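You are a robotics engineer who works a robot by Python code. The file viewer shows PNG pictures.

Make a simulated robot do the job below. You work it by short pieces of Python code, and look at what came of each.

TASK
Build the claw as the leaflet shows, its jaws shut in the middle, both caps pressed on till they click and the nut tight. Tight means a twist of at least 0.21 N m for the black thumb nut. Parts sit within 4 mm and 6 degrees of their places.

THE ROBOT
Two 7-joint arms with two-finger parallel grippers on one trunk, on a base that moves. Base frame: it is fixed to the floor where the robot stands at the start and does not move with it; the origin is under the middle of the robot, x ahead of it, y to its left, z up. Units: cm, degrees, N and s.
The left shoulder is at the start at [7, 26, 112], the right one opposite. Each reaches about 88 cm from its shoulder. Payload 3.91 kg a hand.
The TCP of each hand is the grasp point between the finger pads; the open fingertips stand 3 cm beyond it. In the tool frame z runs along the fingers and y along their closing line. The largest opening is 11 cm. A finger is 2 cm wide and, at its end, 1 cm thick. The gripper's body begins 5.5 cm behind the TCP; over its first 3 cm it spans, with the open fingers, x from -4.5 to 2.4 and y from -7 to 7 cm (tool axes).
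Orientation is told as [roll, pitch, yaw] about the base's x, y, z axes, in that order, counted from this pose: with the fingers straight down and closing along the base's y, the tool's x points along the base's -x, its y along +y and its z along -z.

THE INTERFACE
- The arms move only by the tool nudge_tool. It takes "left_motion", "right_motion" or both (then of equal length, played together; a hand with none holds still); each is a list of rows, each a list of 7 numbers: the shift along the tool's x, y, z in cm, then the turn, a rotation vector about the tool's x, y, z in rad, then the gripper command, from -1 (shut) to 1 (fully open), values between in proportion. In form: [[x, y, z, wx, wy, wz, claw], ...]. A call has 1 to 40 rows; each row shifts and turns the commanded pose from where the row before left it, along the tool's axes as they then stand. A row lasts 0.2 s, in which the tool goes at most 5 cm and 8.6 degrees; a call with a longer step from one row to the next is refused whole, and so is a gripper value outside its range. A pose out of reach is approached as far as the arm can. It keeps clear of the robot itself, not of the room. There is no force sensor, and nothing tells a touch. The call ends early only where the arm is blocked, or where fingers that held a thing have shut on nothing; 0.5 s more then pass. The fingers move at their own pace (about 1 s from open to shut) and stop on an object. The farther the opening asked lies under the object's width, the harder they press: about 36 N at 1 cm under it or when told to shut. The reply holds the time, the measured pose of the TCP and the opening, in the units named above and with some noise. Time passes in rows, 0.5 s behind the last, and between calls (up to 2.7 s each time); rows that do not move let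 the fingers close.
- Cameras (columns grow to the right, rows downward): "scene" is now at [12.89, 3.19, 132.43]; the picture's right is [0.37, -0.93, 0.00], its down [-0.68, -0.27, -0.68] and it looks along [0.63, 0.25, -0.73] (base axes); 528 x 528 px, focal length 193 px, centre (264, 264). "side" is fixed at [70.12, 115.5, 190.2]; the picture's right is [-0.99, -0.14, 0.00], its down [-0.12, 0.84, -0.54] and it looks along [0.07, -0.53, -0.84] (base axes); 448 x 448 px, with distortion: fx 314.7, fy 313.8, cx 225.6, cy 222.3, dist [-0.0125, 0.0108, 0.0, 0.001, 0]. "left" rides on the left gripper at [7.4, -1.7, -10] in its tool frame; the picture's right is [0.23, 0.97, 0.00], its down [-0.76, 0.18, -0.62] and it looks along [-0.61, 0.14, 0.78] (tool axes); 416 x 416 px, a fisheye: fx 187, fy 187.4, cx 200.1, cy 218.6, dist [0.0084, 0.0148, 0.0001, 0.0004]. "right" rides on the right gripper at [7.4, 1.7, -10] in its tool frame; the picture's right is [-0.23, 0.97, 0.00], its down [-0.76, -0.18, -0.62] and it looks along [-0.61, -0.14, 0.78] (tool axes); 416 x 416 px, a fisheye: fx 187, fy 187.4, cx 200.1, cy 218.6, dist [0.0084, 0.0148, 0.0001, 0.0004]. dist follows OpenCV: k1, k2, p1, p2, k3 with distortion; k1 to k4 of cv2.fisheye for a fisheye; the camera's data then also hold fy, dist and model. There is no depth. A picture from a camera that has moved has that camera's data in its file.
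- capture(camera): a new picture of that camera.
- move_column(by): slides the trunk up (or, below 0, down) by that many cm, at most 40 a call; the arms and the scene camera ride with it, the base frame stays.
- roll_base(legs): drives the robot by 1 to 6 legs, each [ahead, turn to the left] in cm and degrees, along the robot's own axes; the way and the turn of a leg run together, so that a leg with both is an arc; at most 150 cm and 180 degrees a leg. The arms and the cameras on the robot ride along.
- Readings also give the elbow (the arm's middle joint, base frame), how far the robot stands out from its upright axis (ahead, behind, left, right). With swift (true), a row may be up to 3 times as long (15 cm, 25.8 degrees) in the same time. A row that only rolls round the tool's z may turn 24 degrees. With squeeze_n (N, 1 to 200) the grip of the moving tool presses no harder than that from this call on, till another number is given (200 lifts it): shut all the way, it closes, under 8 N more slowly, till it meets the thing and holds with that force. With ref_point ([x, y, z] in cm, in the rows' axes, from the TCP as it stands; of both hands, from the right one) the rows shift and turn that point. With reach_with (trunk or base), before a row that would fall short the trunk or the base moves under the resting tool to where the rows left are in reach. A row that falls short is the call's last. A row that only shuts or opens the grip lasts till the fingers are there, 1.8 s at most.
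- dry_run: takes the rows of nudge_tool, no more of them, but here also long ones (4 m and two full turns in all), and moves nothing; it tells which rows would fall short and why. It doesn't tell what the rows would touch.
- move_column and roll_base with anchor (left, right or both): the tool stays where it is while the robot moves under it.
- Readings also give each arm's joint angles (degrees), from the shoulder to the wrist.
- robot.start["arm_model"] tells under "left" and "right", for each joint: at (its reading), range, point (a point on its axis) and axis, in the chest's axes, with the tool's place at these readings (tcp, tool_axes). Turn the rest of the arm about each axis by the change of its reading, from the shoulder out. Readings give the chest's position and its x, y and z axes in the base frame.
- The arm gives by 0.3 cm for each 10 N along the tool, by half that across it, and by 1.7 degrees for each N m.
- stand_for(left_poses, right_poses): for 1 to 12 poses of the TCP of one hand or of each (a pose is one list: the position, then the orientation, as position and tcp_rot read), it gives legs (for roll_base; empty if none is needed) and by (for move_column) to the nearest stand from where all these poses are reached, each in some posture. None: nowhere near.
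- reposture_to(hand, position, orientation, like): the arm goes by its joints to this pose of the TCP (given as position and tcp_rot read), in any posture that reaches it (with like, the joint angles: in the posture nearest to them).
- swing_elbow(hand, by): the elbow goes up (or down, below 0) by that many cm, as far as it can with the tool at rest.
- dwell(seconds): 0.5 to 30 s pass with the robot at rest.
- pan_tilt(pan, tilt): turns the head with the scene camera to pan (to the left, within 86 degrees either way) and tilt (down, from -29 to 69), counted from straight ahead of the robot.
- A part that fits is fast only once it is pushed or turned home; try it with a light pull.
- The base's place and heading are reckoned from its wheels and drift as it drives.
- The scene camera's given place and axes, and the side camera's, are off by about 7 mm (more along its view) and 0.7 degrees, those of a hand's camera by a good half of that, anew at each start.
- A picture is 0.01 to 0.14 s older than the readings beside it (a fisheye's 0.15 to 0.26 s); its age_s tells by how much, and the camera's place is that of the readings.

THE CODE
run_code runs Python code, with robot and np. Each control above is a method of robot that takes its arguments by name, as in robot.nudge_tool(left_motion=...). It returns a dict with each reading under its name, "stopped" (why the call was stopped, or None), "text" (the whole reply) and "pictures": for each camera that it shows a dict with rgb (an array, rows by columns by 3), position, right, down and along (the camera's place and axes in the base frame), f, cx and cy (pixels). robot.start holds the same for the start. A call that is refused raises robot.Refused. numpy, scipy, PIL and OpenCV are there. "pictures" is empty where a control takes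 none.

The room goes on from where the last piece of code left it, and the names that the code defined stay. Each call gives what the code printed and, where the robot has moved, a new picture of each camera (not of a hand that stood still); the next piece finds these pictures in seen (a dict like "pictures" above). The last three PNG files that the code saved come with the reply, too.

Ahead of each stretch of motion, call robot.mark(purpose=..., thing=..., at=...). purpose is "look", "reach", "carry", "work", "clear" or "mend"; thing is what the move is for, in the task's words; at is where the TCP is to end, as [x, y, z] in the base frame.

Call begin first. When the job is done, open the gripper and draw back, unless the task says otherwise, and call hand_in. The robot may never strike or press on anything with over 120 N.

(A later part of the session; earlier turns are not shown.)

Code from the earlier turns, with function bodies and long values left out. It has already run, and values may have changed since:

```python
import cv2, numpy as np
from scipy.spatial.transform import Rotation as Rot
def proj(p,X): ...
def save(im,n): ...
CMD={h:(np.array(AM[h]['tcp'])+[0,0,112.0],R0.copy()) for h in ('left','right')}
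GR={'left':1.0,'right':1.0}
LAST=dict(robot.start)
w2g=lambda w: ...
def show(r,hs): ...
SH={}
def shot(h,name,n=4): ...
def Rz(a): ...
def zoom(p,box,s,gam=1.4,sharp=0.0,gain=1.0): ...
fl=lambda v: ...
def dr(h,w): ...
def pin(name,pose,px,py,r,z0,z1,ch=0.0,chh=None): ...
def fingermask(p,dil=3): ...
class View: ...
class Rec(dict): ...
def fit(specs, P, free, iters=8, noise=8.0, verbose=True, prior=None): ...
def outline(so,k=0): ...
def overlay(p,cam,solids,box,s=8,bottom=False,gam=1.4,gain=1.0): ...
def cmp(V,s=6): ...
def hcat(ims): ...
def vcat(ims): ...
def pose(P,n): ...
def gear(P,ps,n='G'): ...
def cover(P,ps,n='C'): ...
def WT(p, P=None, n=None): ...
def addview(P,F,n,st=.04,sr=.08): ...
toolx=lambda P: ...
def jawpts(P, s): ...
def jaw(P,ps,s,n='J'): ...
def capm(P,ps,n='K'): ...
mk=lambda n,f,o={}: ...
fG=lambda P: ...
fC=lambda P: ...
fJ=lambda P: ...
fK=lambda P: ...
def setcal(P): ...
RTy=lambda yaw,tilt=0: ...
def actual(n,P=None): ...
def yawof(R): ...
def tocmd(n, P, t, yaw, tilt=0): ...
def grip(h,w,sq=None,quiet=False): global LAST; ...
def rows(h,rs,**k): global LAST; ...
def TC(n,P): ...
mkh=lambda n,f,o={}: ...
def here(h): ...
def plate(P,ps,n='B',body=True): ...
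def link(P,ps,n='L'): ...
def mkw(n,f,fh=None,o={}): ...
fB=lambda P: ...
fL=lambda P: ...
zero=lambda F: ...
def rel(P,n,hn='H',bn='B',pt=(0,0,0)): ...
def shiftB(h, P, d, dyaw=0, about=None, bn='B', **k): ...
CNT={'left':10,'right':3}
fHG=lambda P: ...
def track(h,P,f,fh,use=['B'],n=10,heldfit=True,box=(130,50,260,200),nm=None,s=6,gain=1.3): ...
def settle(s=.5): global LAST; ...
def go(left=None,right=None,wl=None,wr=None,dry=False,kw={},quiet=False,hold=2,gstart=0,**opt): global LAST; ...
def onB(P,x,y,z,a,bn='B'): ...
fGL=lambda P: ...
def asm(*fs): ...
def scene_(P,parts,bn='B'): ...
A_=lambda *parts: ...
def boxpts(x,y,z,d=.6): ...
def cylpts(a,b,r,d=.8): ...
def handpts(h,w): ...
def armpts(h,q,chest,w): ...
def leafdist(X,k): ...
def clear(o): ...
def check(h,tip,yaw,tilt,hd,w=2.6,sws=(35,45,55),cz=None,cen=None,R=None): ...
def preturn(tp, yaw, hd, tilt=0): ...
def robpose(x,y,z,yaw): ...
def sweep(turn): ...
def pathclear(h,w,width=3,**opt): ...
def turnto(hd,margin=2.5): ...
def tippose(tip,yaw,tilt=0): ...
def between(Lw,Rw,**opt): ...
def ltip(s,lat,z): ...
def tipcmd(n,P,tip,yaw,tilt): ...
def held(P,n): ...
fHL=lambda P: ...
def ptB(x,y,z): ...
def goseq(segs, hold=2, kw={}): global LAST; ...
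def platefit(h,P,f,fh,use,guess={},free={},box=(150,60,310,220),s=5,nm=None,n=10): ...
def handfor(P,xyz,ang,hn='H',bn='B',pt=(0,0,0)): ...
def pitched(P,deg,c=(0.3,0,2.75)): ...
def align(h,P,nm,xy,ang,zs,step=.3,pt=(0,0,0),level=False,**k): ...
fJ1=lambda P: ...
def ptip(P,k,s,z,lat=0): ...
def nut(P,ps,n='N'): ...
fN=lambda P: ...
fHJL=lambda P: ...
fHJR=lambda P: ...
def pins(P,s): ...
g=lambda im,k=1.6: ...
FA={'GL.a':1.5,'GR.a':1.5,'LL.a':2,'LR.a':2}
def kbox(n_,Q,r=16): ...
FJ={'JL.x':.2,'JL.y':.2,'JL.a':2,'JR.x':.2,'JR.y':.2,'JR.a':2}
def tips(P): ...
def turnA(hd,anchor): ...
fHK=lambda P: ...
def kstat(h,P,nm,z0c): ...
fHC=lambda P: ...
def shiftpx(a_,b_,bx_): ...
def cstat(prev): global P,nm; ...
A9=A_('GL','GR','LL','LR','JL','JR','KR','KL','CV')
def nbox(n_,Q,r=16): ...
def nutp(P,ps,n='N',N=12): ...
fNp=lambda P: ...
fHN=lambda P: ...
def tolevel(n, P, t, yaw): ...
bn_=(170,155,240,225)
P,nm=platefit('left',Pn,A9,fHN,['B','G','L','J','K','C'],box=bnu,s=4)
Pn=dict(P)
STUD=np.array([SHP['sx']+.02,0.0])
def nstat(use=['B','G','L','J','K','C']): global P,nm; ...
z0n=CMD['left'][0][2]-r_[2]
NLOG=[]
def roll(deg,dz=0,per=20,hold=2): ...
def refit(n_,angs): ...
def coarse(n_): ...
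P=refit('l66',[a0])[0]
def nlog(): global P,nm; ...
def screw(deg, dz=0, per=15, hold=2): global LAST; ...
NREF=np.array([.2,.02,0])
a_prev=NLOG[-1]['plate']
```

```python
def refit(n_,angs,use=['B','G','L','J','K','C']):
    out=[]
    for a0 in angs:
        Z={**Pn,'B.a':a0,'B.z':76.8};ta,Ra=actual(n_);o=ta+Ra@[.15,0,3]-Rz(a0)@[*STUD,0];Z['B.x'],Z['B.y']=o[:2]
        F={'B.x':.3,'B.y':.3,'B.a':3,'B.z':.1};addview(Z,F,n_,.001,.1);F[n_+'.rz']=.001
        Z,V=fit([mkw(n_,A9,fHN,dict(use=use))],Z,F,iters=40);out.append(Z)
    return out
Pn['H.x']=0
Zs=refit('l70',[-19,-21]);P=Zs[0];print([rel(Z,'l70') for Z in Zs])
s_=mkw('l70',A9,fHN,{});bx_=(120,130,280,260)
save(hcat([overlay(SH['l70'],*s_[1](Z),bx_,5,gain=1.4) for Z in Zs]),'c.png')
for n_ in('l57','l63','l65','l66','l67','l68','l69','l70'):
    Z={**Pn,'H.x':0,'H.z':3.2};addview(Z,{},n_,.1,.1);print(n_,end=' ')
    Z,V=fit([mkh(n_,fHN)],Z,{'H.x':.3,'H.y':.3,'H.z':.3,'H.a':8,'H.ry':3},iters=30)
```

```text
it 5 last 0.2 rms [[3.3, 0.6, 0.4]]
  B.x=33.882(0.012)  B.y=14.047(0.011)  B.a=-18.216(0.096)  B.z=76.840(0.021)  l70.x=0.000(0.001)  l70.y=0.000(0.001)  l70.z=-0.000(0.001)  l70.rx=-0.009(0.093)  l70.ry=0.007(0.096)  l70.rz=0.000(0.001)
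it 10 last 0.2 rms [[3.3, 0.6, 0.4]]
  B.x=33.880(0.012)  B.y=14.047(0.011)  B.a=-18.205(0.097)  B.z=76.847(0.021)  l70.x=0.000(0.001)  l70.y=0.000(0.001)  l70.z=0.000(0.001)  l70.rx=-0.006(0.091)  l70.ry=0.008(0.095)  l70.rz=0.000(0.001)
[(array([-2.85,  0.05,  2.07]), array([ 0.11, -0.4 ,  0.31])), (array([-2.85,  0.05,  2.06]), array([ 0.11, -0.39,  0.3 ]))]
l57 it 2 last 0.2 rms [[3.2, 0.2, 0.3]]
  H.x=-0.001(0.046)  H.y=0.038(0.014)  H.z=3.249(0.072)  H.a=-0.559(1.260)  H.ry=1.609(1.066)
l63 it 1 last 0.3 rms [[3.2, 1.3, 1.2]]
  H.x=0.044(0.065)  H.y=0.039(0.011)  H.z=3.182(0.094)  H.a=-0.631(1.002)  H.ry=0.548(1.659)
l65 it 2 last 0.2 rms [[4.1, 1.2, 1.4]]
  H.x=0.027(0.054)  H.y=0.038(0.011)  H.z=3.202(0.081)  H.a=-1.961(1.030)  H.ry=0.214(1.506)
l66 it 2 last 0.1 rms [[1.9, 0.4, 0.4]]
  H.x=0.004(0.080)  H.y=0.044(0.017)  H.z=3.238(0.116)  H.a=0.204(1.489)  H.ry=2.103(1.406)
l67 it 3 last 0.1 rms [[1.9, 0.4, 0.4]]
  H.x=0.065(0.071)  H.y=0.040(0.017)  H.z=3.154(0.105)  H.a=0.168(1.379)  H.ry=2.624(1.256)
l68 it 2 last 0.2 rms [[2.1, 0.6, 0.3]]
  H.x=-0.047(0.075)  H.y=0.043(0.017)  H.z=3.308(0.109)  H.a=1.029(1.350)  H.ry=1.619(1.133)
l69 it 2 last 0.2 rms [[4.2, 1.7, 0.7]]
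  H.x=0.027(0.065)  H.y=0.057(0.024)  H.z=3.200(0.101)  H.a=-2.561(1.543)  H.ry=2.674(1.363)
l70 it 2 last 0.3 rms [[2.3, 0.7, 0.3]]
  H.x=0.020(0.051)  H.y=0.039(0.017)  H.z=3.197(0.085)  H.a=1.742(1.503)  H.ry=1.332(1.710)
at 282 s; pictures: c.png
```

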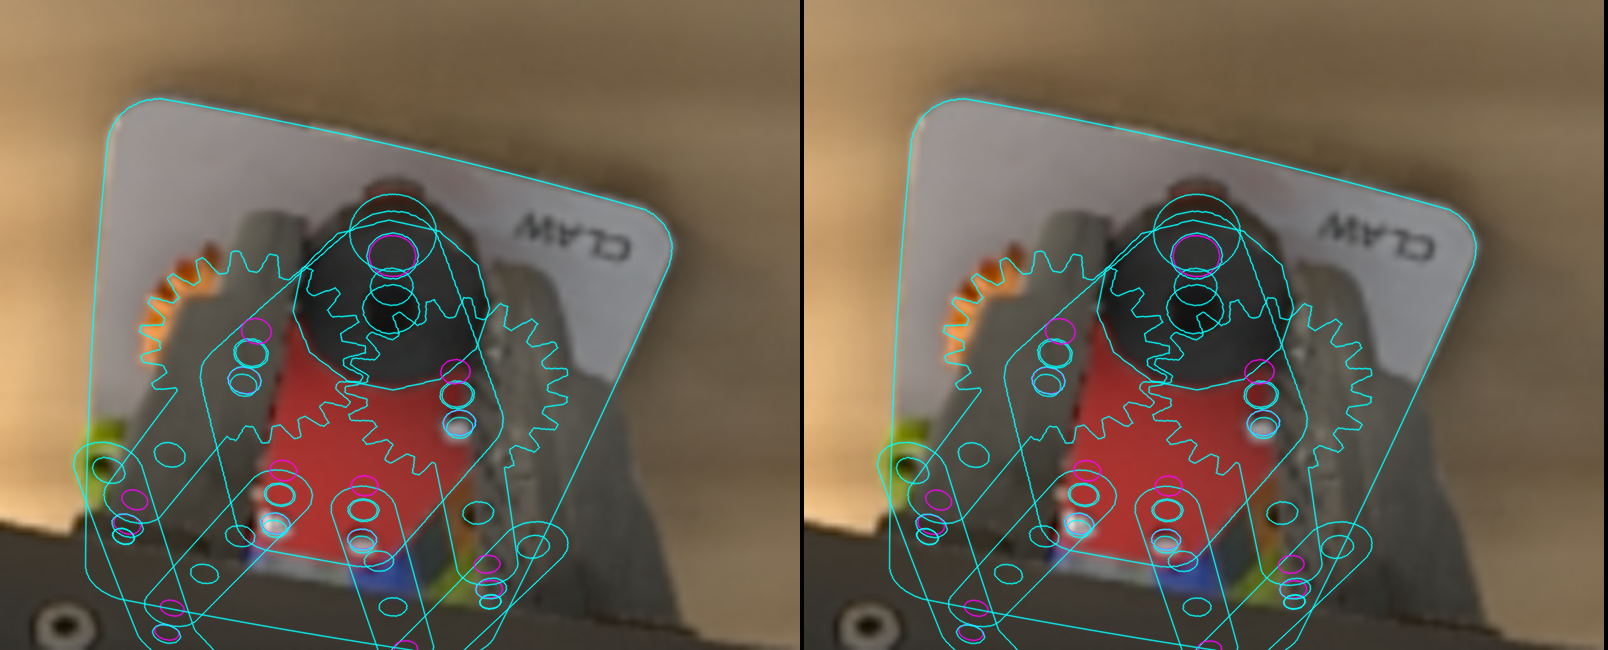

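```python
Pn.update({k:P[k] for k in('B.x','B.y','B.a')})
NREF=np.array([.19,.03,0])
robot.mark(purpose='mend',thing='base plate (turn it back by the nut)',at=fl(CMD['left'][0]+[0,0,.5]))
rows('left',[[0,0,-.25,0,0,0]]*2)
screw(-30,per=11,hold=1)
robot.mark(purpose='work',thing='black thumb nut (grip anew, screw on)',at=fl(CMD['left'][0]))
go_=w2g(3.9)
rs=[[0,0,0,0,0,0,go_],[.19,.03,0,0,0,-np.radians(8),go_]]+[[0,0,0,0,0,-np.radians(292/13),go_]]*13+[[0,0,0,0,0,0,go_]]*2
t=robot.dry_run(left_motion=[[float(x) for x in r_] for r_ in rs])['text'];assert t=='every row is in reach',t
rows('left',rs)
fNA=lambda P:nutp(P,onB(P,STUD[0]+P['NA.x'],P['NA.y'],P['NA.z'],P['NA.a'],'B'),'N')+A9(P)
def nopen():
    global P,nm
    CNT['left']+=1;nm='l%d'%CNT['left'];shot('left',nm,12)
    ta,Ra=actual(nm);a0=coarse(nm);o=ta-Rz(a0)@[*STUD,0]
    P={**Pn,'B.a':a0,'B.x':o[0],'B.y':o[1],'B.z':76.82,'NA.x':0,'NA.y':0,'NA.z':ta[2]-76.82-2.93,'NA.a':yawof(Ra)-a0,'n_r':1.417}
    F={'B.x':.3,'B.y':.3,'B.a':3,'B.z':.1};addview(P,F,nm,.001,.1);F[nm+'.rz']=.001
    P,_=fit([mkw(nm,fNA,None,dict(use=['B','G','L','J','K','C']))],P,F,iters=40)
    P,_=fit([mkw(nm,fNA,None,dict(use=['N']))],P,{'NA.x':.03,'NA.y':.03,'NA.z':.3,'NA.a':8},iters=30)
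    s_=mkw(nm,fNA,None,{});bx_=(130,100,330,260)
    save(hcat([overlay(SH[nm],*s_[1](P),bx_,4,gain=1.6),zoom(SH[nm],bx_,4,sharp=.5,gain=1.6)]),'a.png')
    tb,Rb=pose(P,'B');ta,Ra=actual(nm,P);d=Ra.T@(tb+Rb@[*STUD,P['NA.z']]-ta);da=(P['B.a']+P['NA.a']-yawof(Ra)+15)%30-15
    print('nut in tool',d,'flats off by',da,'plate',P['B.a']);return d,da
d_,da=nopen()
```

```text
* left joints allow a turn about the tool's z of [20.0, -350.0]
left pos [62.91 -2.22 82.2 ] rot [0.2, -0.3, -44.7] err [-1.09  0.05  0.1 ] [ 0.24  0.6  -0.58] w 2.83 q [96.9, -7.6, -132.2, 74.6, -49.6, 16.7, -157.2] elbowT [ 35.22  34.59 122.08]
t 282.3 chest [43.93, 49.57, 119.63] base [43.81, 49.34, -71.7]
  * left joints allow a turn about the tool's z of [50.0, -320.0]
left pos [62.88 -2.11 82.21] rot [0.2, -0.2, -14.7] err [-1.18  0.08  0.11] [ 0.45  0.71 -0.58] w 2.83 q [94.1, -5.7, -125.8, 72.8, -56.3, 14.0, -131.5] elbowT [ 35.93  35.21 120.51]
t 283.3 chest [43.92, 49.58, 119.65] base [43.81, 49.34, -71.7]
  * left joints allow a turn about the tool's z of [350.0, -20.0]
left pos [62.89 -2.14 82.09] rot [0.1, -0.2, -74.6] err [-1.   -0.03 -0.01] [ 0.14  0.8  -0.48] w 3.92 q [83.6, -1.8, -104.0, 67.2, -74.8, -0.8, 156.8] elbowT [ 37.57  36.76 115.29]
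t 287.3 chest [43.75, 49.51, 120.04] base [43.81, 49.34, -71.7]
it 10 last 0.2 rms [[7.7, 3.0, 2.8]]
  B.x=33.630(0.011)  B.y=13.360(0.011)  B.a=-29.100(0.124)  B.z=76.772(0.022)  l71.x=0.000(0.001)  l71.y=0.000(0.001)  l71.z=0.000(0.001)  l71.rx=-0.066(0.086)  l71.ry=-0.059(0.086)  l71.rz=0.000(0.001)
it 1 last 0.3 rms [[2.9, 1.1, 1.0]]
  NA.x=-0.019(0.020)  NA.y=0.008(0.008)  NA.z=2.374(0.036)  NA.a=-16.686(1.105)
nut in tool [-0.05 -0.12  2.94] flats off by 2.1214193936955397 plate -29.100490653797618
at 287 s; pictures: scene, left, side, a.png
```

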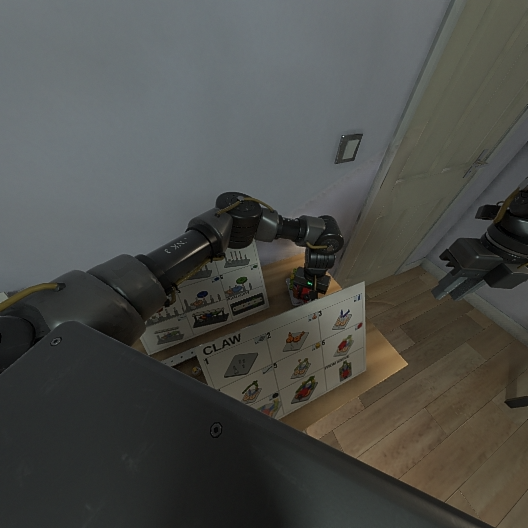

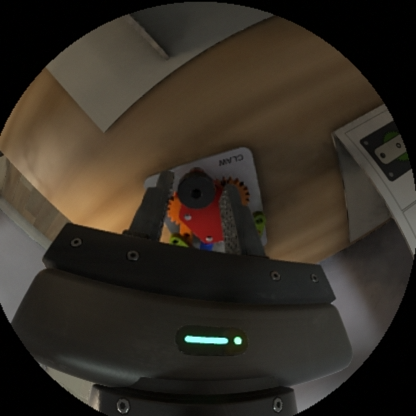

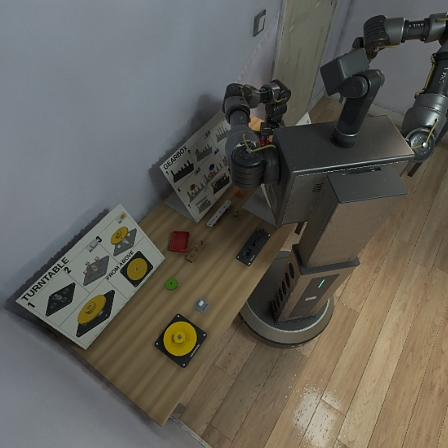

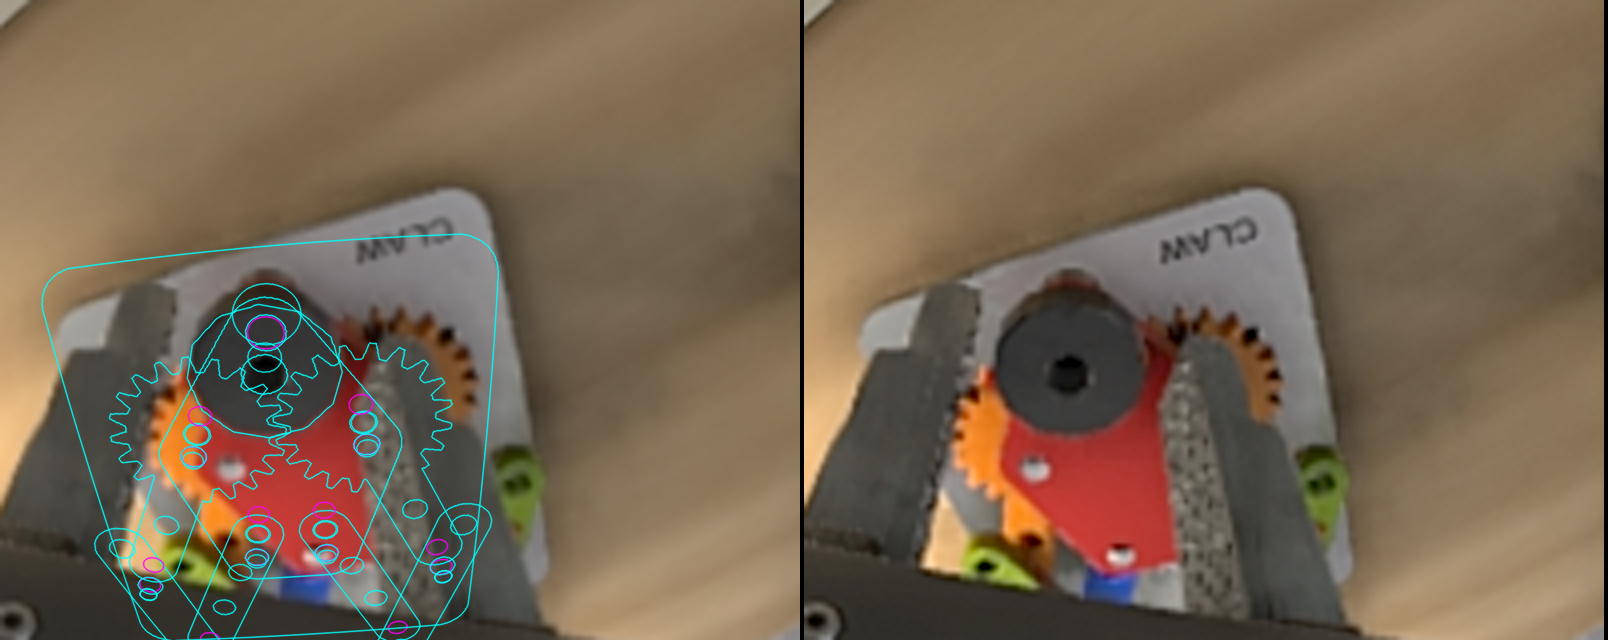

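```python
def nfit(n_,a0,off=0.,show_=False,pl=['B','G','L','J','K','C']):
    ta,Ra=actual(n_);o=ta+Ra@[off,0,3]-Rz(a0)@[*STUD,0]
    Z={**Pn,'B.a':a0,'B.x':o[0],'B.y':o[1],'B.z':76.83,'NA.x':0,'NA.y':0,'NA.z':ta[2]-76.83-2.93,'NA.a':yawof(Ra)-a0,'n_r':1.417}
    F={'B.x':.3,'B.y':.3,'B.a':3,'B.z':.1};addview(Z,F,n_,.001,.1);F[n_+'.rz']=.001
    Z,V=fit([mkw(n_,fNA,None,dict(use=pl))],Z,F,iters=40,verbose=False);e=V[0].rms;e=e() if callable(e) else e
    Z,_=fit([mkw(n_,fNA,None,dict(use=['N']))],Z,{'NA.z':.3,'NA.a':8},iters=30,verbose=False)
    tb,Rb=pose(Z,'B');ta,Ra=actual(n_,Z);d=Ra.T@(tb+Rb@[*STUD,Z['NA.z']]-ta);da=(Z['B.a']+Z['NA.a']-yawof(Ra)+15)%30-15
    print(n_,'rms',np.round(e,1),'plate %.2f'%Z['B.a'],'hand yaw %.1f'%yawof(Ra),'NA.z %.3f'%Z['NA.z'],'tcp-plate %.3f'%(ta[2]-Z['B.z']),'tcp %.3f'%ta[2],'nut in tool',d,'flats %.1f'%da)
    if show_:
        s_=mkw(n_,fNA,None,{});u=proj(WT(n_,Z),(tb+Rb@[1,0,1])[None])[0];x0=int(np.clip(u[0]-105,0,196));y0=int(np.clip(u[1]-95,0,90));bx_=(x0,y0,x0+210,y0+175)
        save(hcat([overlay(SH[n_],*s_[1](Z),bx_,4,gain=1.6),zoom(SH[n_],bx_,4,sharp=.5,gain=1.6)]),'a.png')
    return Z,d,da
for n_,a0 in(('l66',-16.9),('l67',-17),('l68',-17.6),('l69',-17.6),('l70',-18.2)): nfit(n_,a0,.19)
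P,d_,da=nfit('l71',-16,0,True)
```

```text
l66 rms [5.1 1.  1.4] plate -16.90 hand yaw -147.9 NA.z 2.542 tcp-plate 5.411 tcp 82.290 nut in tool [0.23 0.01 2.87] flats -0.1
l67 rms [4.9 1.  1.4] plate -17.02 hand yaw -147.9 NA.z 2.527 tcp-plate 5.373 tcp 82.217 nut in tool [ 0.24 -0.    2.85] flats 0.2
l68 rms [5.5 1.2 1.7] plate -17.62 hand yaw 122.2 NA.z 2.536 tcp-plate 5.380 tcp 82.294 nut in tool [ 0.23 -0.02  2.85] flats 0.3
l69 rms [6.7 1.4 2. ] plate -17.54 hand yaw 52.1 NA.z 2.410 tcp-plate 5.397 tcp 82.167 nut in tool [ 0.12 -0.06  2.99] flats -1.1
l70 rms [3.3 0.6 0.4] plate -18.22 hand yaw -17.9 NA.z 2.377 tcp-plate 5.269 tcp 82.108 nut in tool [0.19 0.   2.89] flats 1.1
l71 rms [5.1 1.4 1.3] plate -15.21 hand yaw -47.9 NA.z 2.334 tcp-plate 5.323 tcp 82.086 nut in tool [-0.06 -0.12  2.99] flats 1.7
at 287 s; pictures: a.png
```

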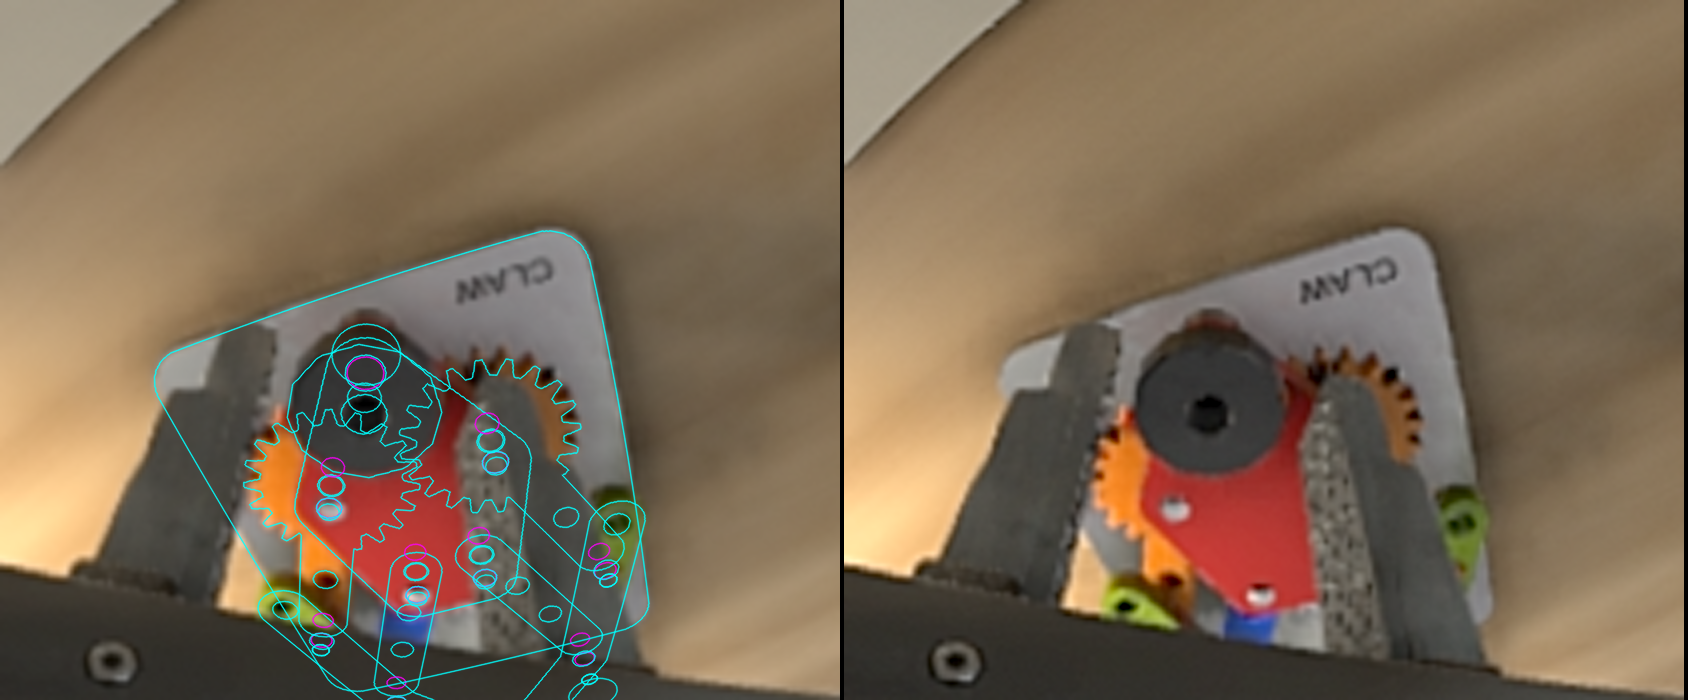

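```python
def regrip(d,da,dz=0):
    rows('left',[[d[0],d[1],dz,0,0,-np.radians(da),w2g(3.5)],[0,0,0,0,0,0,-1],[0,0,.3,0,0,0,-1]])
def nl(a0,off=0):
    global P,nm
    CNT['left']+=1;nm='l%d'%CNT['left'];shot('left',nm,14)
    P,d,da=nfit(nm,a0,off,True);ya=yawof(actual(nm)[1]);lag=(ya-here('left')[1]+180)%360-180
    print('lag %.2f'%lag,'press %.0f N'%((actual(nm)[0][2]-CMD['left'][0][2]-.03)/.03),'j7',LAST['left_joint angles'][6],'w',LAST['left_grip_width'])
    return d,da,lag
regrip(d_,da)
NREF=np.zeros(3)
screw(180,dz=.35,per=23)
d_,da,lag=nl(-15.5)
Z,_=fit([mkw(nm,fNA,None,dict(use=['G','L','J','K']))],P,{**FA,**FJ},iters=30);print(tips(Z))
```

```text
* left joints allow a turn about the tool's z of [350.0, -20.0]
left pos [62.81 -2.1  82.12] rot [0.0, -0.1, -73.2] err [-0.98  0.11  0.32] [ 0.21  0.92 -0.79] w 2.8 q [83.4, -2.0, -103.8, 66.5, -74.9, -0.9, 157.7] elbowT [ 37.06  36.51 115.11]
t 288.4 chest [43.74, 49.58, 120.03] base [43.81, 49.34, -71.7]
  * left joints allow a turn about the tool's z of [170.0, -200.0]
left pos [62.75 -1.92 82.16] rot [-0.2, 0.3, 106.9] err [-1.05  0.29  0.71] [ 0.08  0.67 -0.69] w 2.8 q [93.2, -6.1, -125.8, 72.2, -56.2, 13.1, -10.1] elbowT [ 35.78  35.11 120.47]
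t 290.6 chest [43.64, 49.89, 120.06] base [43.81, 49.34, -71.7]
l72 rms [5.2 1.2 1.5] plate -17.80 hand yaw 133.7 NA.z 2.461 tcp-plate 5.285 tcp 82.156 nut in tool [ 0.01 -0.02  2.82] flats -0.9
lag -0.62 press 23 N j7 -10.1 w 2.8
it 6 last 0.2 rms [[5.1, 1.2, 1.6]]
  GL.a=25.305(0.148)  GR.a=-24.551(0.064)  LL.a=25.099(0.083)  LR.a=-24.844(0.056)  JL.x=4.324(0.009)  JL.y=4.027(0.007)  JL.a=-18.174(0.087)  JR.x=4.323(0.007)  JR.y=-4.007(0.004)  JR.a=17.168(0.067)
[[[ 7.72  2.91]
  [10.3   0.73]
  [11.88  0.72]]

 [[ 7.74 -2.95]
  [10.36 -0.81]
  [11.93 -0.83]]]
at 291 s; pictures: scene, left, side, a.png
```

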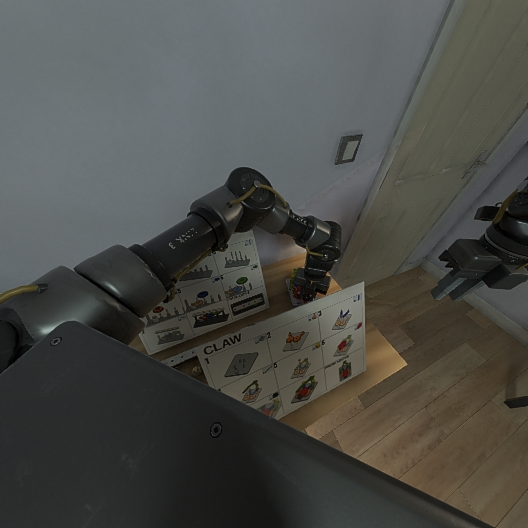

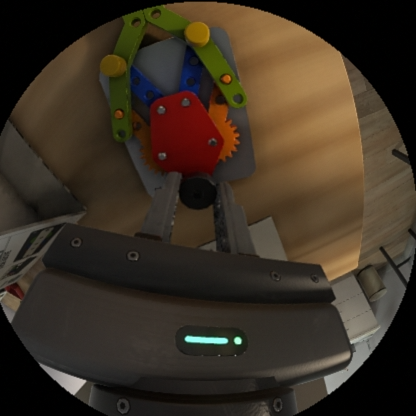

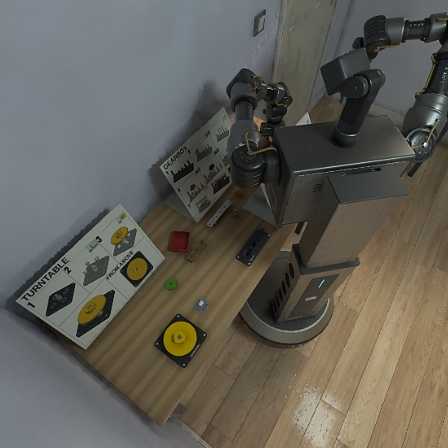

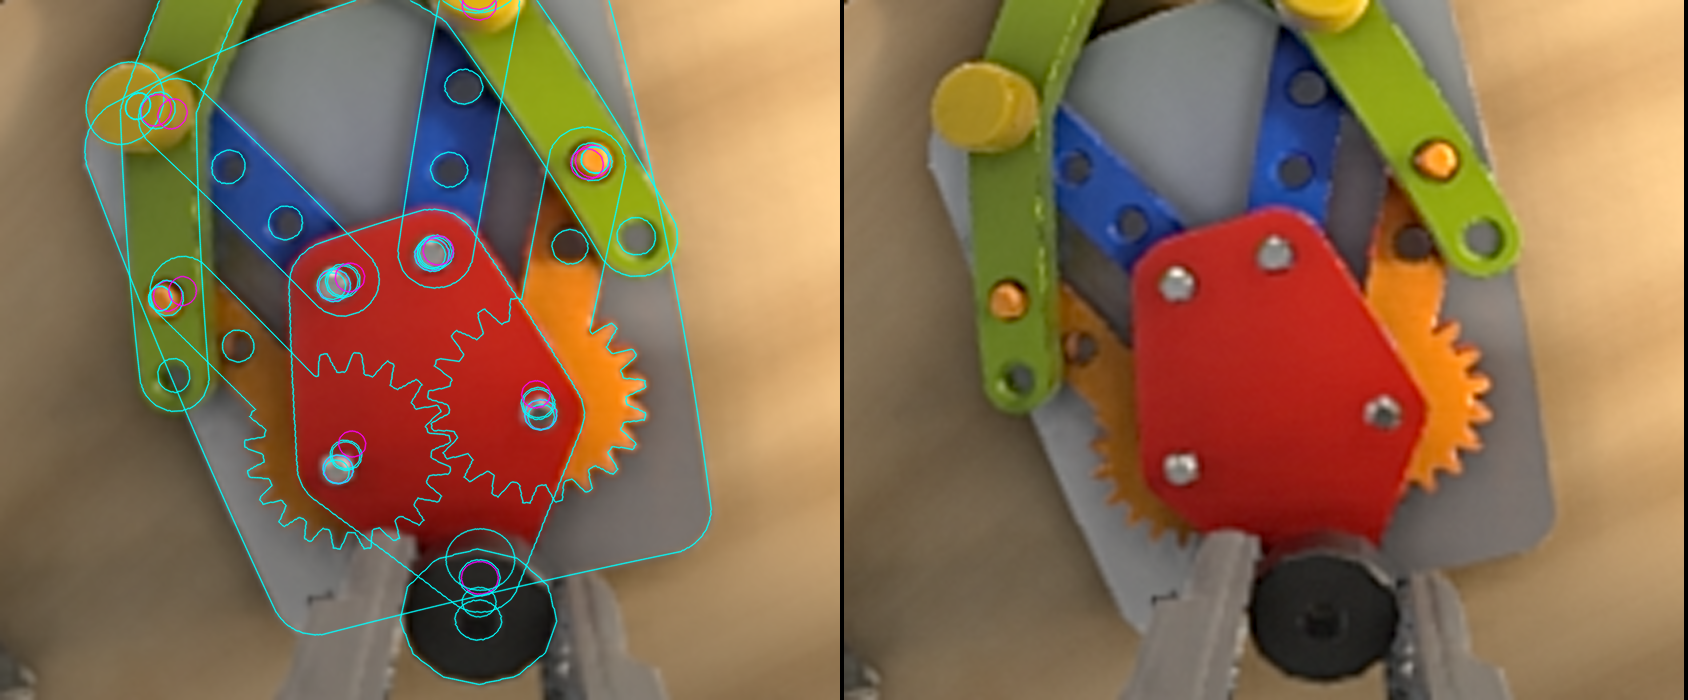

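```python
screw(151.5,dz=0,per=23)
d_,da,lag=nl(-18.5);nA=nm
if lag<-.2:
    up=actual(nm)[0][2]-CMD['left'][0][2]+.2
    robot.mark(purpose='work',thing='black thumb nut (light pull)',at=fl(CMD['left'][0]+[0,0,up]))
    rows('left',[[0,0,-up/3,0,0,0]]*3+[[0]*6]*2)
    nl(P['B.a'])
    def dif(a_,b_,bx_=(130,120,280,260),s=4):
        D=np.clip(128+4*(SH[b_]['rgb'].astype(float)-SH[a_]['rgb']),0,255).astype(np.uint8);return cv2.resize(D[bx_[1]:bx_[3],bx_[0]:bx_[2]],None,fx=s,fy=s,interpolation=cv2.INTER_CUBIC)
    save(hcat([dif(nA,nm,(60,40,380,280),3),vcat([zoom(SH[n_],(160,145,240,215),5,sharp=.5,gain=1.8) for n_ in('l70',nA)])[:720]]),'c.png')
```

```text
* left joints allow a turn about the tool's z of [20.0, -350.0]
left pos [62.73 -2.16 81.94] rot [0.0, -0.6, -44.4] err [-1.07  0.05  0.49] [-0.12  0.52 -0.49] w 2.8 q [96.1, -7.8, -131.8, 74.0, -50.1, 16.3, -157.2] elbowT [ 35.27  34.44 121.84]
t 292.7 chest [43.85, 49.64, 119.89] base [43.81, 49.34, -71.7]
l73 rms [3.1 0.7 0.4] plate -17.07 hand yaw -17.7 NA.z 2.256 tcp-plate 5.120 tcp 81.959 nut in tool [-0.03 -0.01  2.86] flats -1.0
lag -0.45 press 16 N j7 -157.2 w 2.8
  * left joints allow a turn about the tool's z of [20.0, -350.0]
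left pos [62.82 -2.16 82.19] rot [0.3, 0.0, -44.5] err [-0.96  0.05  0.03] [ 0.52  0.74 -0.58] w 2.8 q [96.4, -7.9, -131.7, 73.8, -50.3, 17.2, -157.3] elbowT [ 34.88  34.5  121.98]
t 294.4 chest [43.89, 49.57, 119.86] base [43.81, 49.34, -71.7]
l74 rms [2.9 0.5 0.3] plate -15.86 hand yaw -17.8 NA.z 2.346 tcp-plate 5.213 tcp 82.131 nut in tool [-0.03  0.01  2.87] flats -0.5
lag -0.55 press -2 N j7 -157.3 w 2.8
at 294 s; pictures: scene, left, side, a.png, c.png
```

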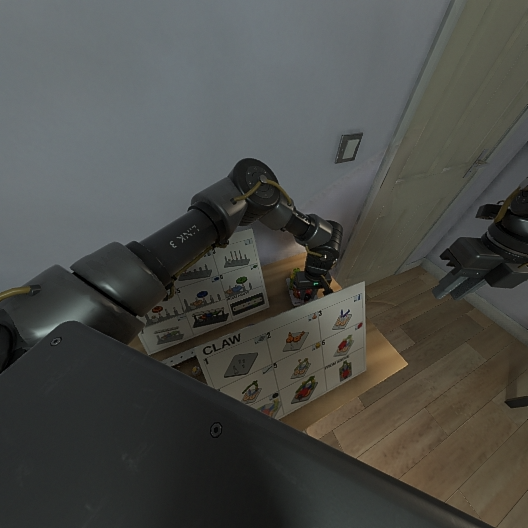

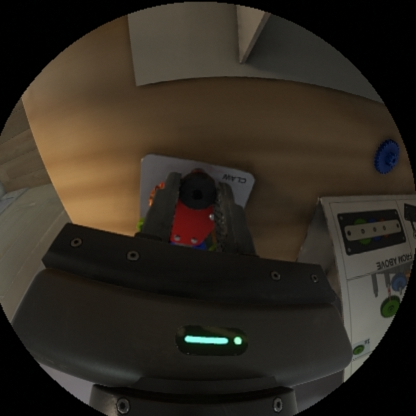

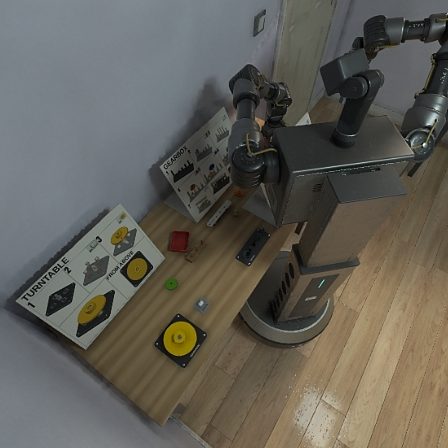

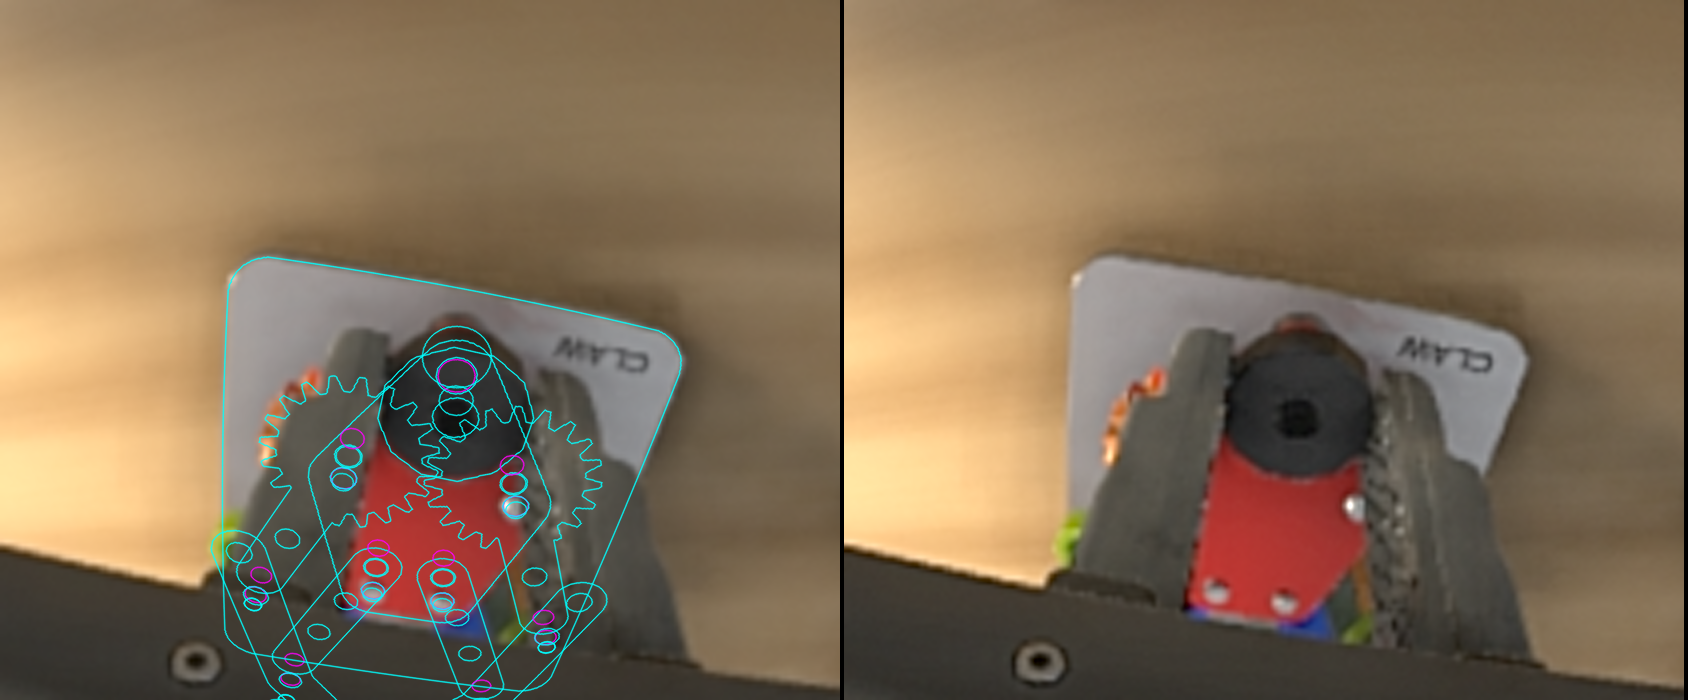

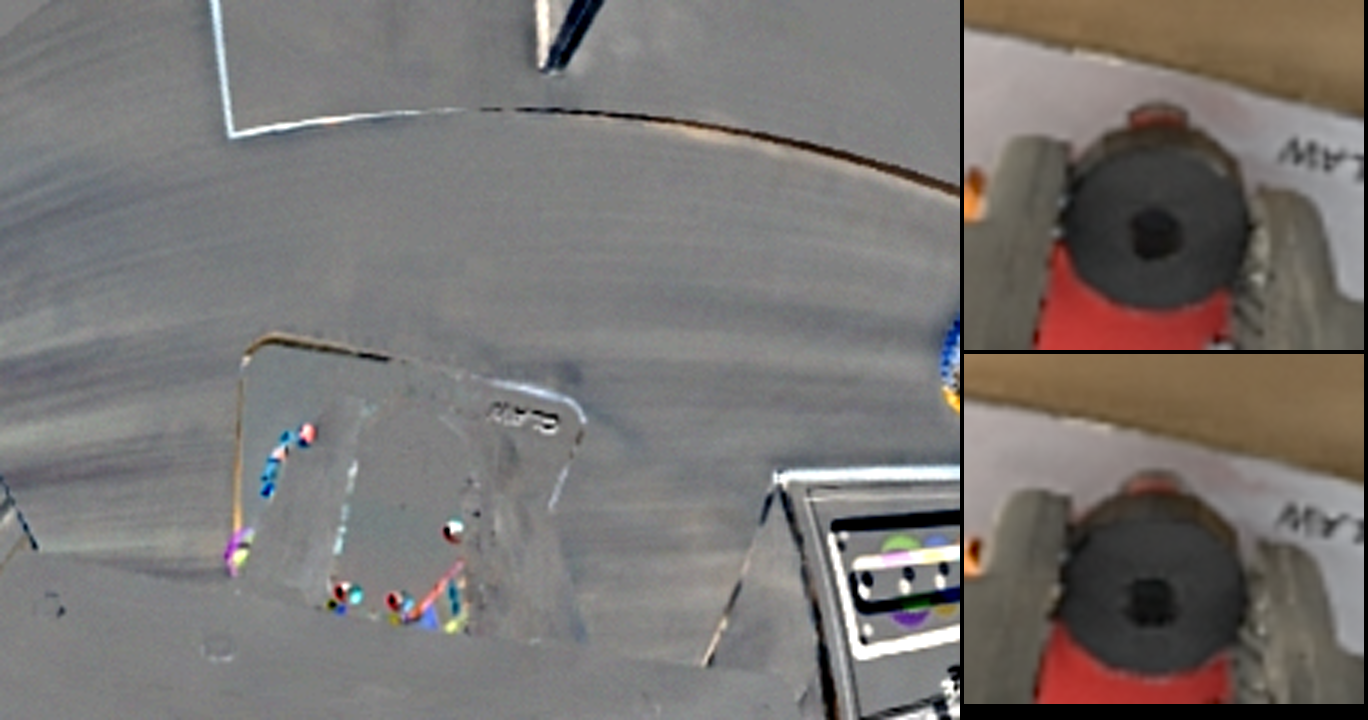

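```python
def rewind(dz,deg=330):
    go_=w2g(3.9);n=int(np.ceil(deg/23.7))
    rs=[[0,0,dz,0,0,0,-1],[0,0,0,0,0,0,go_]]+[[0,0,0,0,0,-np.radians(deg/n),go_]]*n+[[0,0,0,0,0,0,go_]]*2
    t=robot.dry_run(left_motion=[[float(x) for x in r_] for r_ in rs])['text'];assert t=='every row is in reach',t
    rows('left',rs)
robot.mark(purpose='work',thing='black thumb nut (grip anew, screw on)',at=fl(CMD['left'][0]-[0,0,.3]))
rewind(.22)
d_,da,lag=nl(-16)
assert np.hypot(*d_[:2])<.35 and abs(da)<6
regrip(d_,da)
screw(180,dz=.33,per=23)
d_,da,lag=nl(P['B.a']-1.5)
```

```text
* left joints allow a turn about the tool's z of [350.0, -20.0]
left pos [62.76 -2.11 82.01] rot [0.2, -0.1, -74.8] err [-1.03  0.1   0.07] [ 0.26  0.73 -0.89] w 3.91 q [83.3, -2.2, -104.3, 66.2, -74.6, -0.7, 156.1] elbowT [ 37.37  36.51 114.9 ]
t 298.9 chest [43.77, 49.59, 120.14] base [43.81, 49.34, -71.7]
l75 rms [4.8 1.4 1.2] plate -15.96 hand yaw -48.1 NA.z 2.193 tcp-plate 5.201 tcp 81.933 nut in tool [ 0.01 -0.05  3.01] flats -0.7
lag -0.90 press -1 N j7 156.1 w 3.91
  * left joints allow a turn about the tool's z of [350.0, -20.0]
left pos [62.63 -2.01 82.05] rot [0.3, -0.2, -75.3] err [-1.12  0.2   0.41] [ 0.19  0.61 -0.67] w 2.83 q [83.3, -2.3, -104.4, 66.1, -74.5, -0.7, 155.6] elbowT [ 37.47  36.79 114.92]
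t 300.2 chest [43.74, 49.69, 120.16] base [43.81, 49.34, -71.7]
  * left joints allow a turn about the tool's z of [170.0, -200.0]
left pos [62.68 -2.15 81.88] rot [-0.2, 0.4, 104.8] err [-1.07  0.07  0.57] [-0.03  0.65 -0.57] w 2.83 q [93.4, -6.2, -126.1, 72.4, -55.8, 13.2, -11.8] elbowT [ 35.78  34.81 120.36]
t 302.5 chest [43.79, 49.75, 119.97] base [43.81, 49.34, -71.7]
l76 rms [4.9 1.2 1.5] plate -16.30 hand yaw 131.6 NA.z 2.346 tcp-plate 5.103 tcp 81.877 nut in tool [-0.01 -0.02  2.76] flats 2.0
lag -0.50 press 18 N j7 -11.8 w 2.83
at 303 s; pictures: scene, left, side, a.png
```

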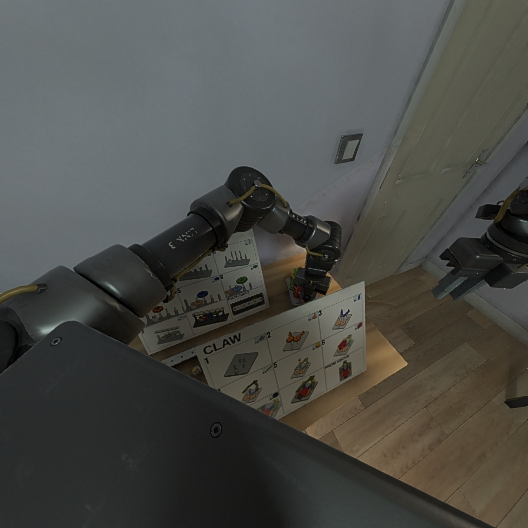

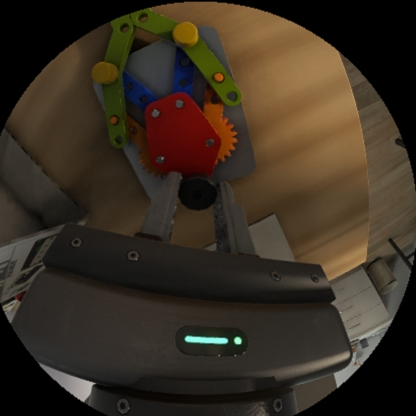

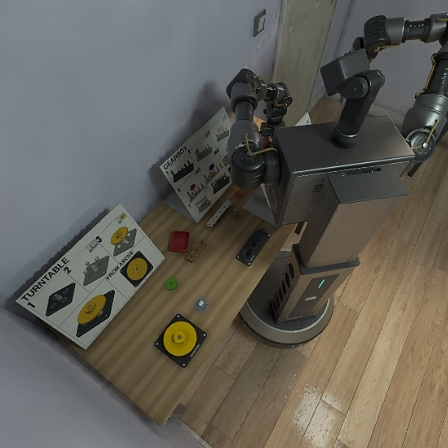

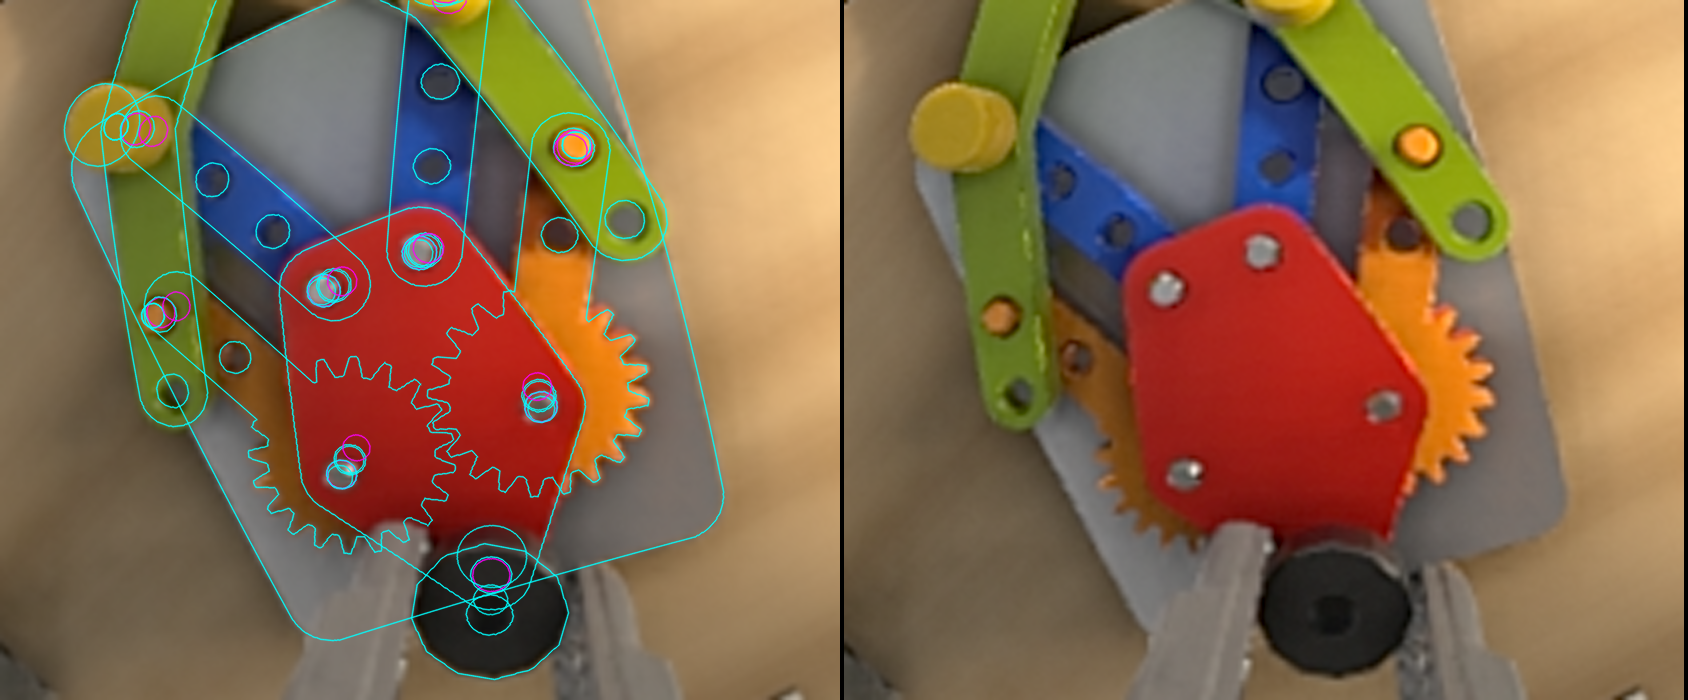

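```python
def stroke(parts,dz0=0):
    a0=P['B.a']
    for i,dg in enumerate(parts):
        screw(dg,dz=dz0 if i==0 else .03,per=23)
        d,da,lag=nl(a0)
        if lag>-.15 or abs(P['B.a']-a0)>2.5 or abs(da)>5 or LAST['left_grip_width']>2.9: print('SEATING');return True
    return False
hit=stroke([75,75],.08)
if not hit:
    rewind(-(actual(nm)[0][2]-CMD['left'][0][2]-.08))
    d_,da,lag=nl(P['B.a'])
```

```text
* left joints allow a turn about the tool's z of [100.0, -270.0]
left pos [62.69 -2.16 81.84] rot [-0.4, -0.1, 29.9] err [-1.06  0.06  0.61] [ 0.01  0.66 -0.47] w 2.83 q [93.0, -6.1, -125.6, 72.0, -56.3, 13.0, -87.2] elbowT [ 35.78  34.98 120.14]
t 303.8 chest [43.8, 49.75, 120.01] base [43.81, 49.34, -71.7]
l77 rms [6.5 1.3 1.9] plate -17.93 hand yaw 56.7 NA.z 2.175 tcp-plate 5.090 tcp 81.896 nut in tool [-0.14 -0.08  2.92] flats 1.4
lag -0.42 press 21 N j7 -87.2 w 2.83
  * left joints allow a turn about the tool's z of [20.0, -350.0]
left pos [62.68 -2.07 81.85] rot [0.1, -0.3, -45.2] err [-1.07  0.15  0.65] [ 0.16  0.67 -0.57] w 2.83 q [96.1, -8.1, -132.4, 73.7, -49.4, 16.7, -157.7] elbowT [ 34.86  34.5  121.82]
t 305.2 chest [43.79, 49.75, 119.92] base [43.81, 49.34, -71.7]
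l78 rms [3.1 0.7 0.4] plate -16.19 hand yaw -18.5 NA.z 2.149 tcp-plate 4.998 tcp 81.846 nut in tool [-0.08  0.    2.85] flats 0.3
lag -0.53 press 21 N j7 -157.7 w 2.83
  * left joints allow a turn about the tool's z of [350.0, -20.0]
left pos [62.62 -2.19 81.93] rot [0.3, 0.0, -75.2] err [-1.12  0.02  0.16] [ 0.38  0.66 -0.57] w 3.91 q [83.4, -2.5, -104.1, 65.9, -74.9, -0.7, 155.7] elbowT [ 37.08  36.28 114.71]
t 309.0 chest [43.76, 49.66, 119.86] base [43.81, 49.34, -71.7]
l79 rms [4.6 1.4 1.1] plate -13.86 hand yaw -48.5 NA.z 2.169 tcp-plate 5.003 tcp 81.953 nut in tool [0.04 0.04 2.83] flats 2.6
lag -0.53 press 5 N j7 155.7 w 3.91
at 309 s; pictures: scene, left, side, a.png
```

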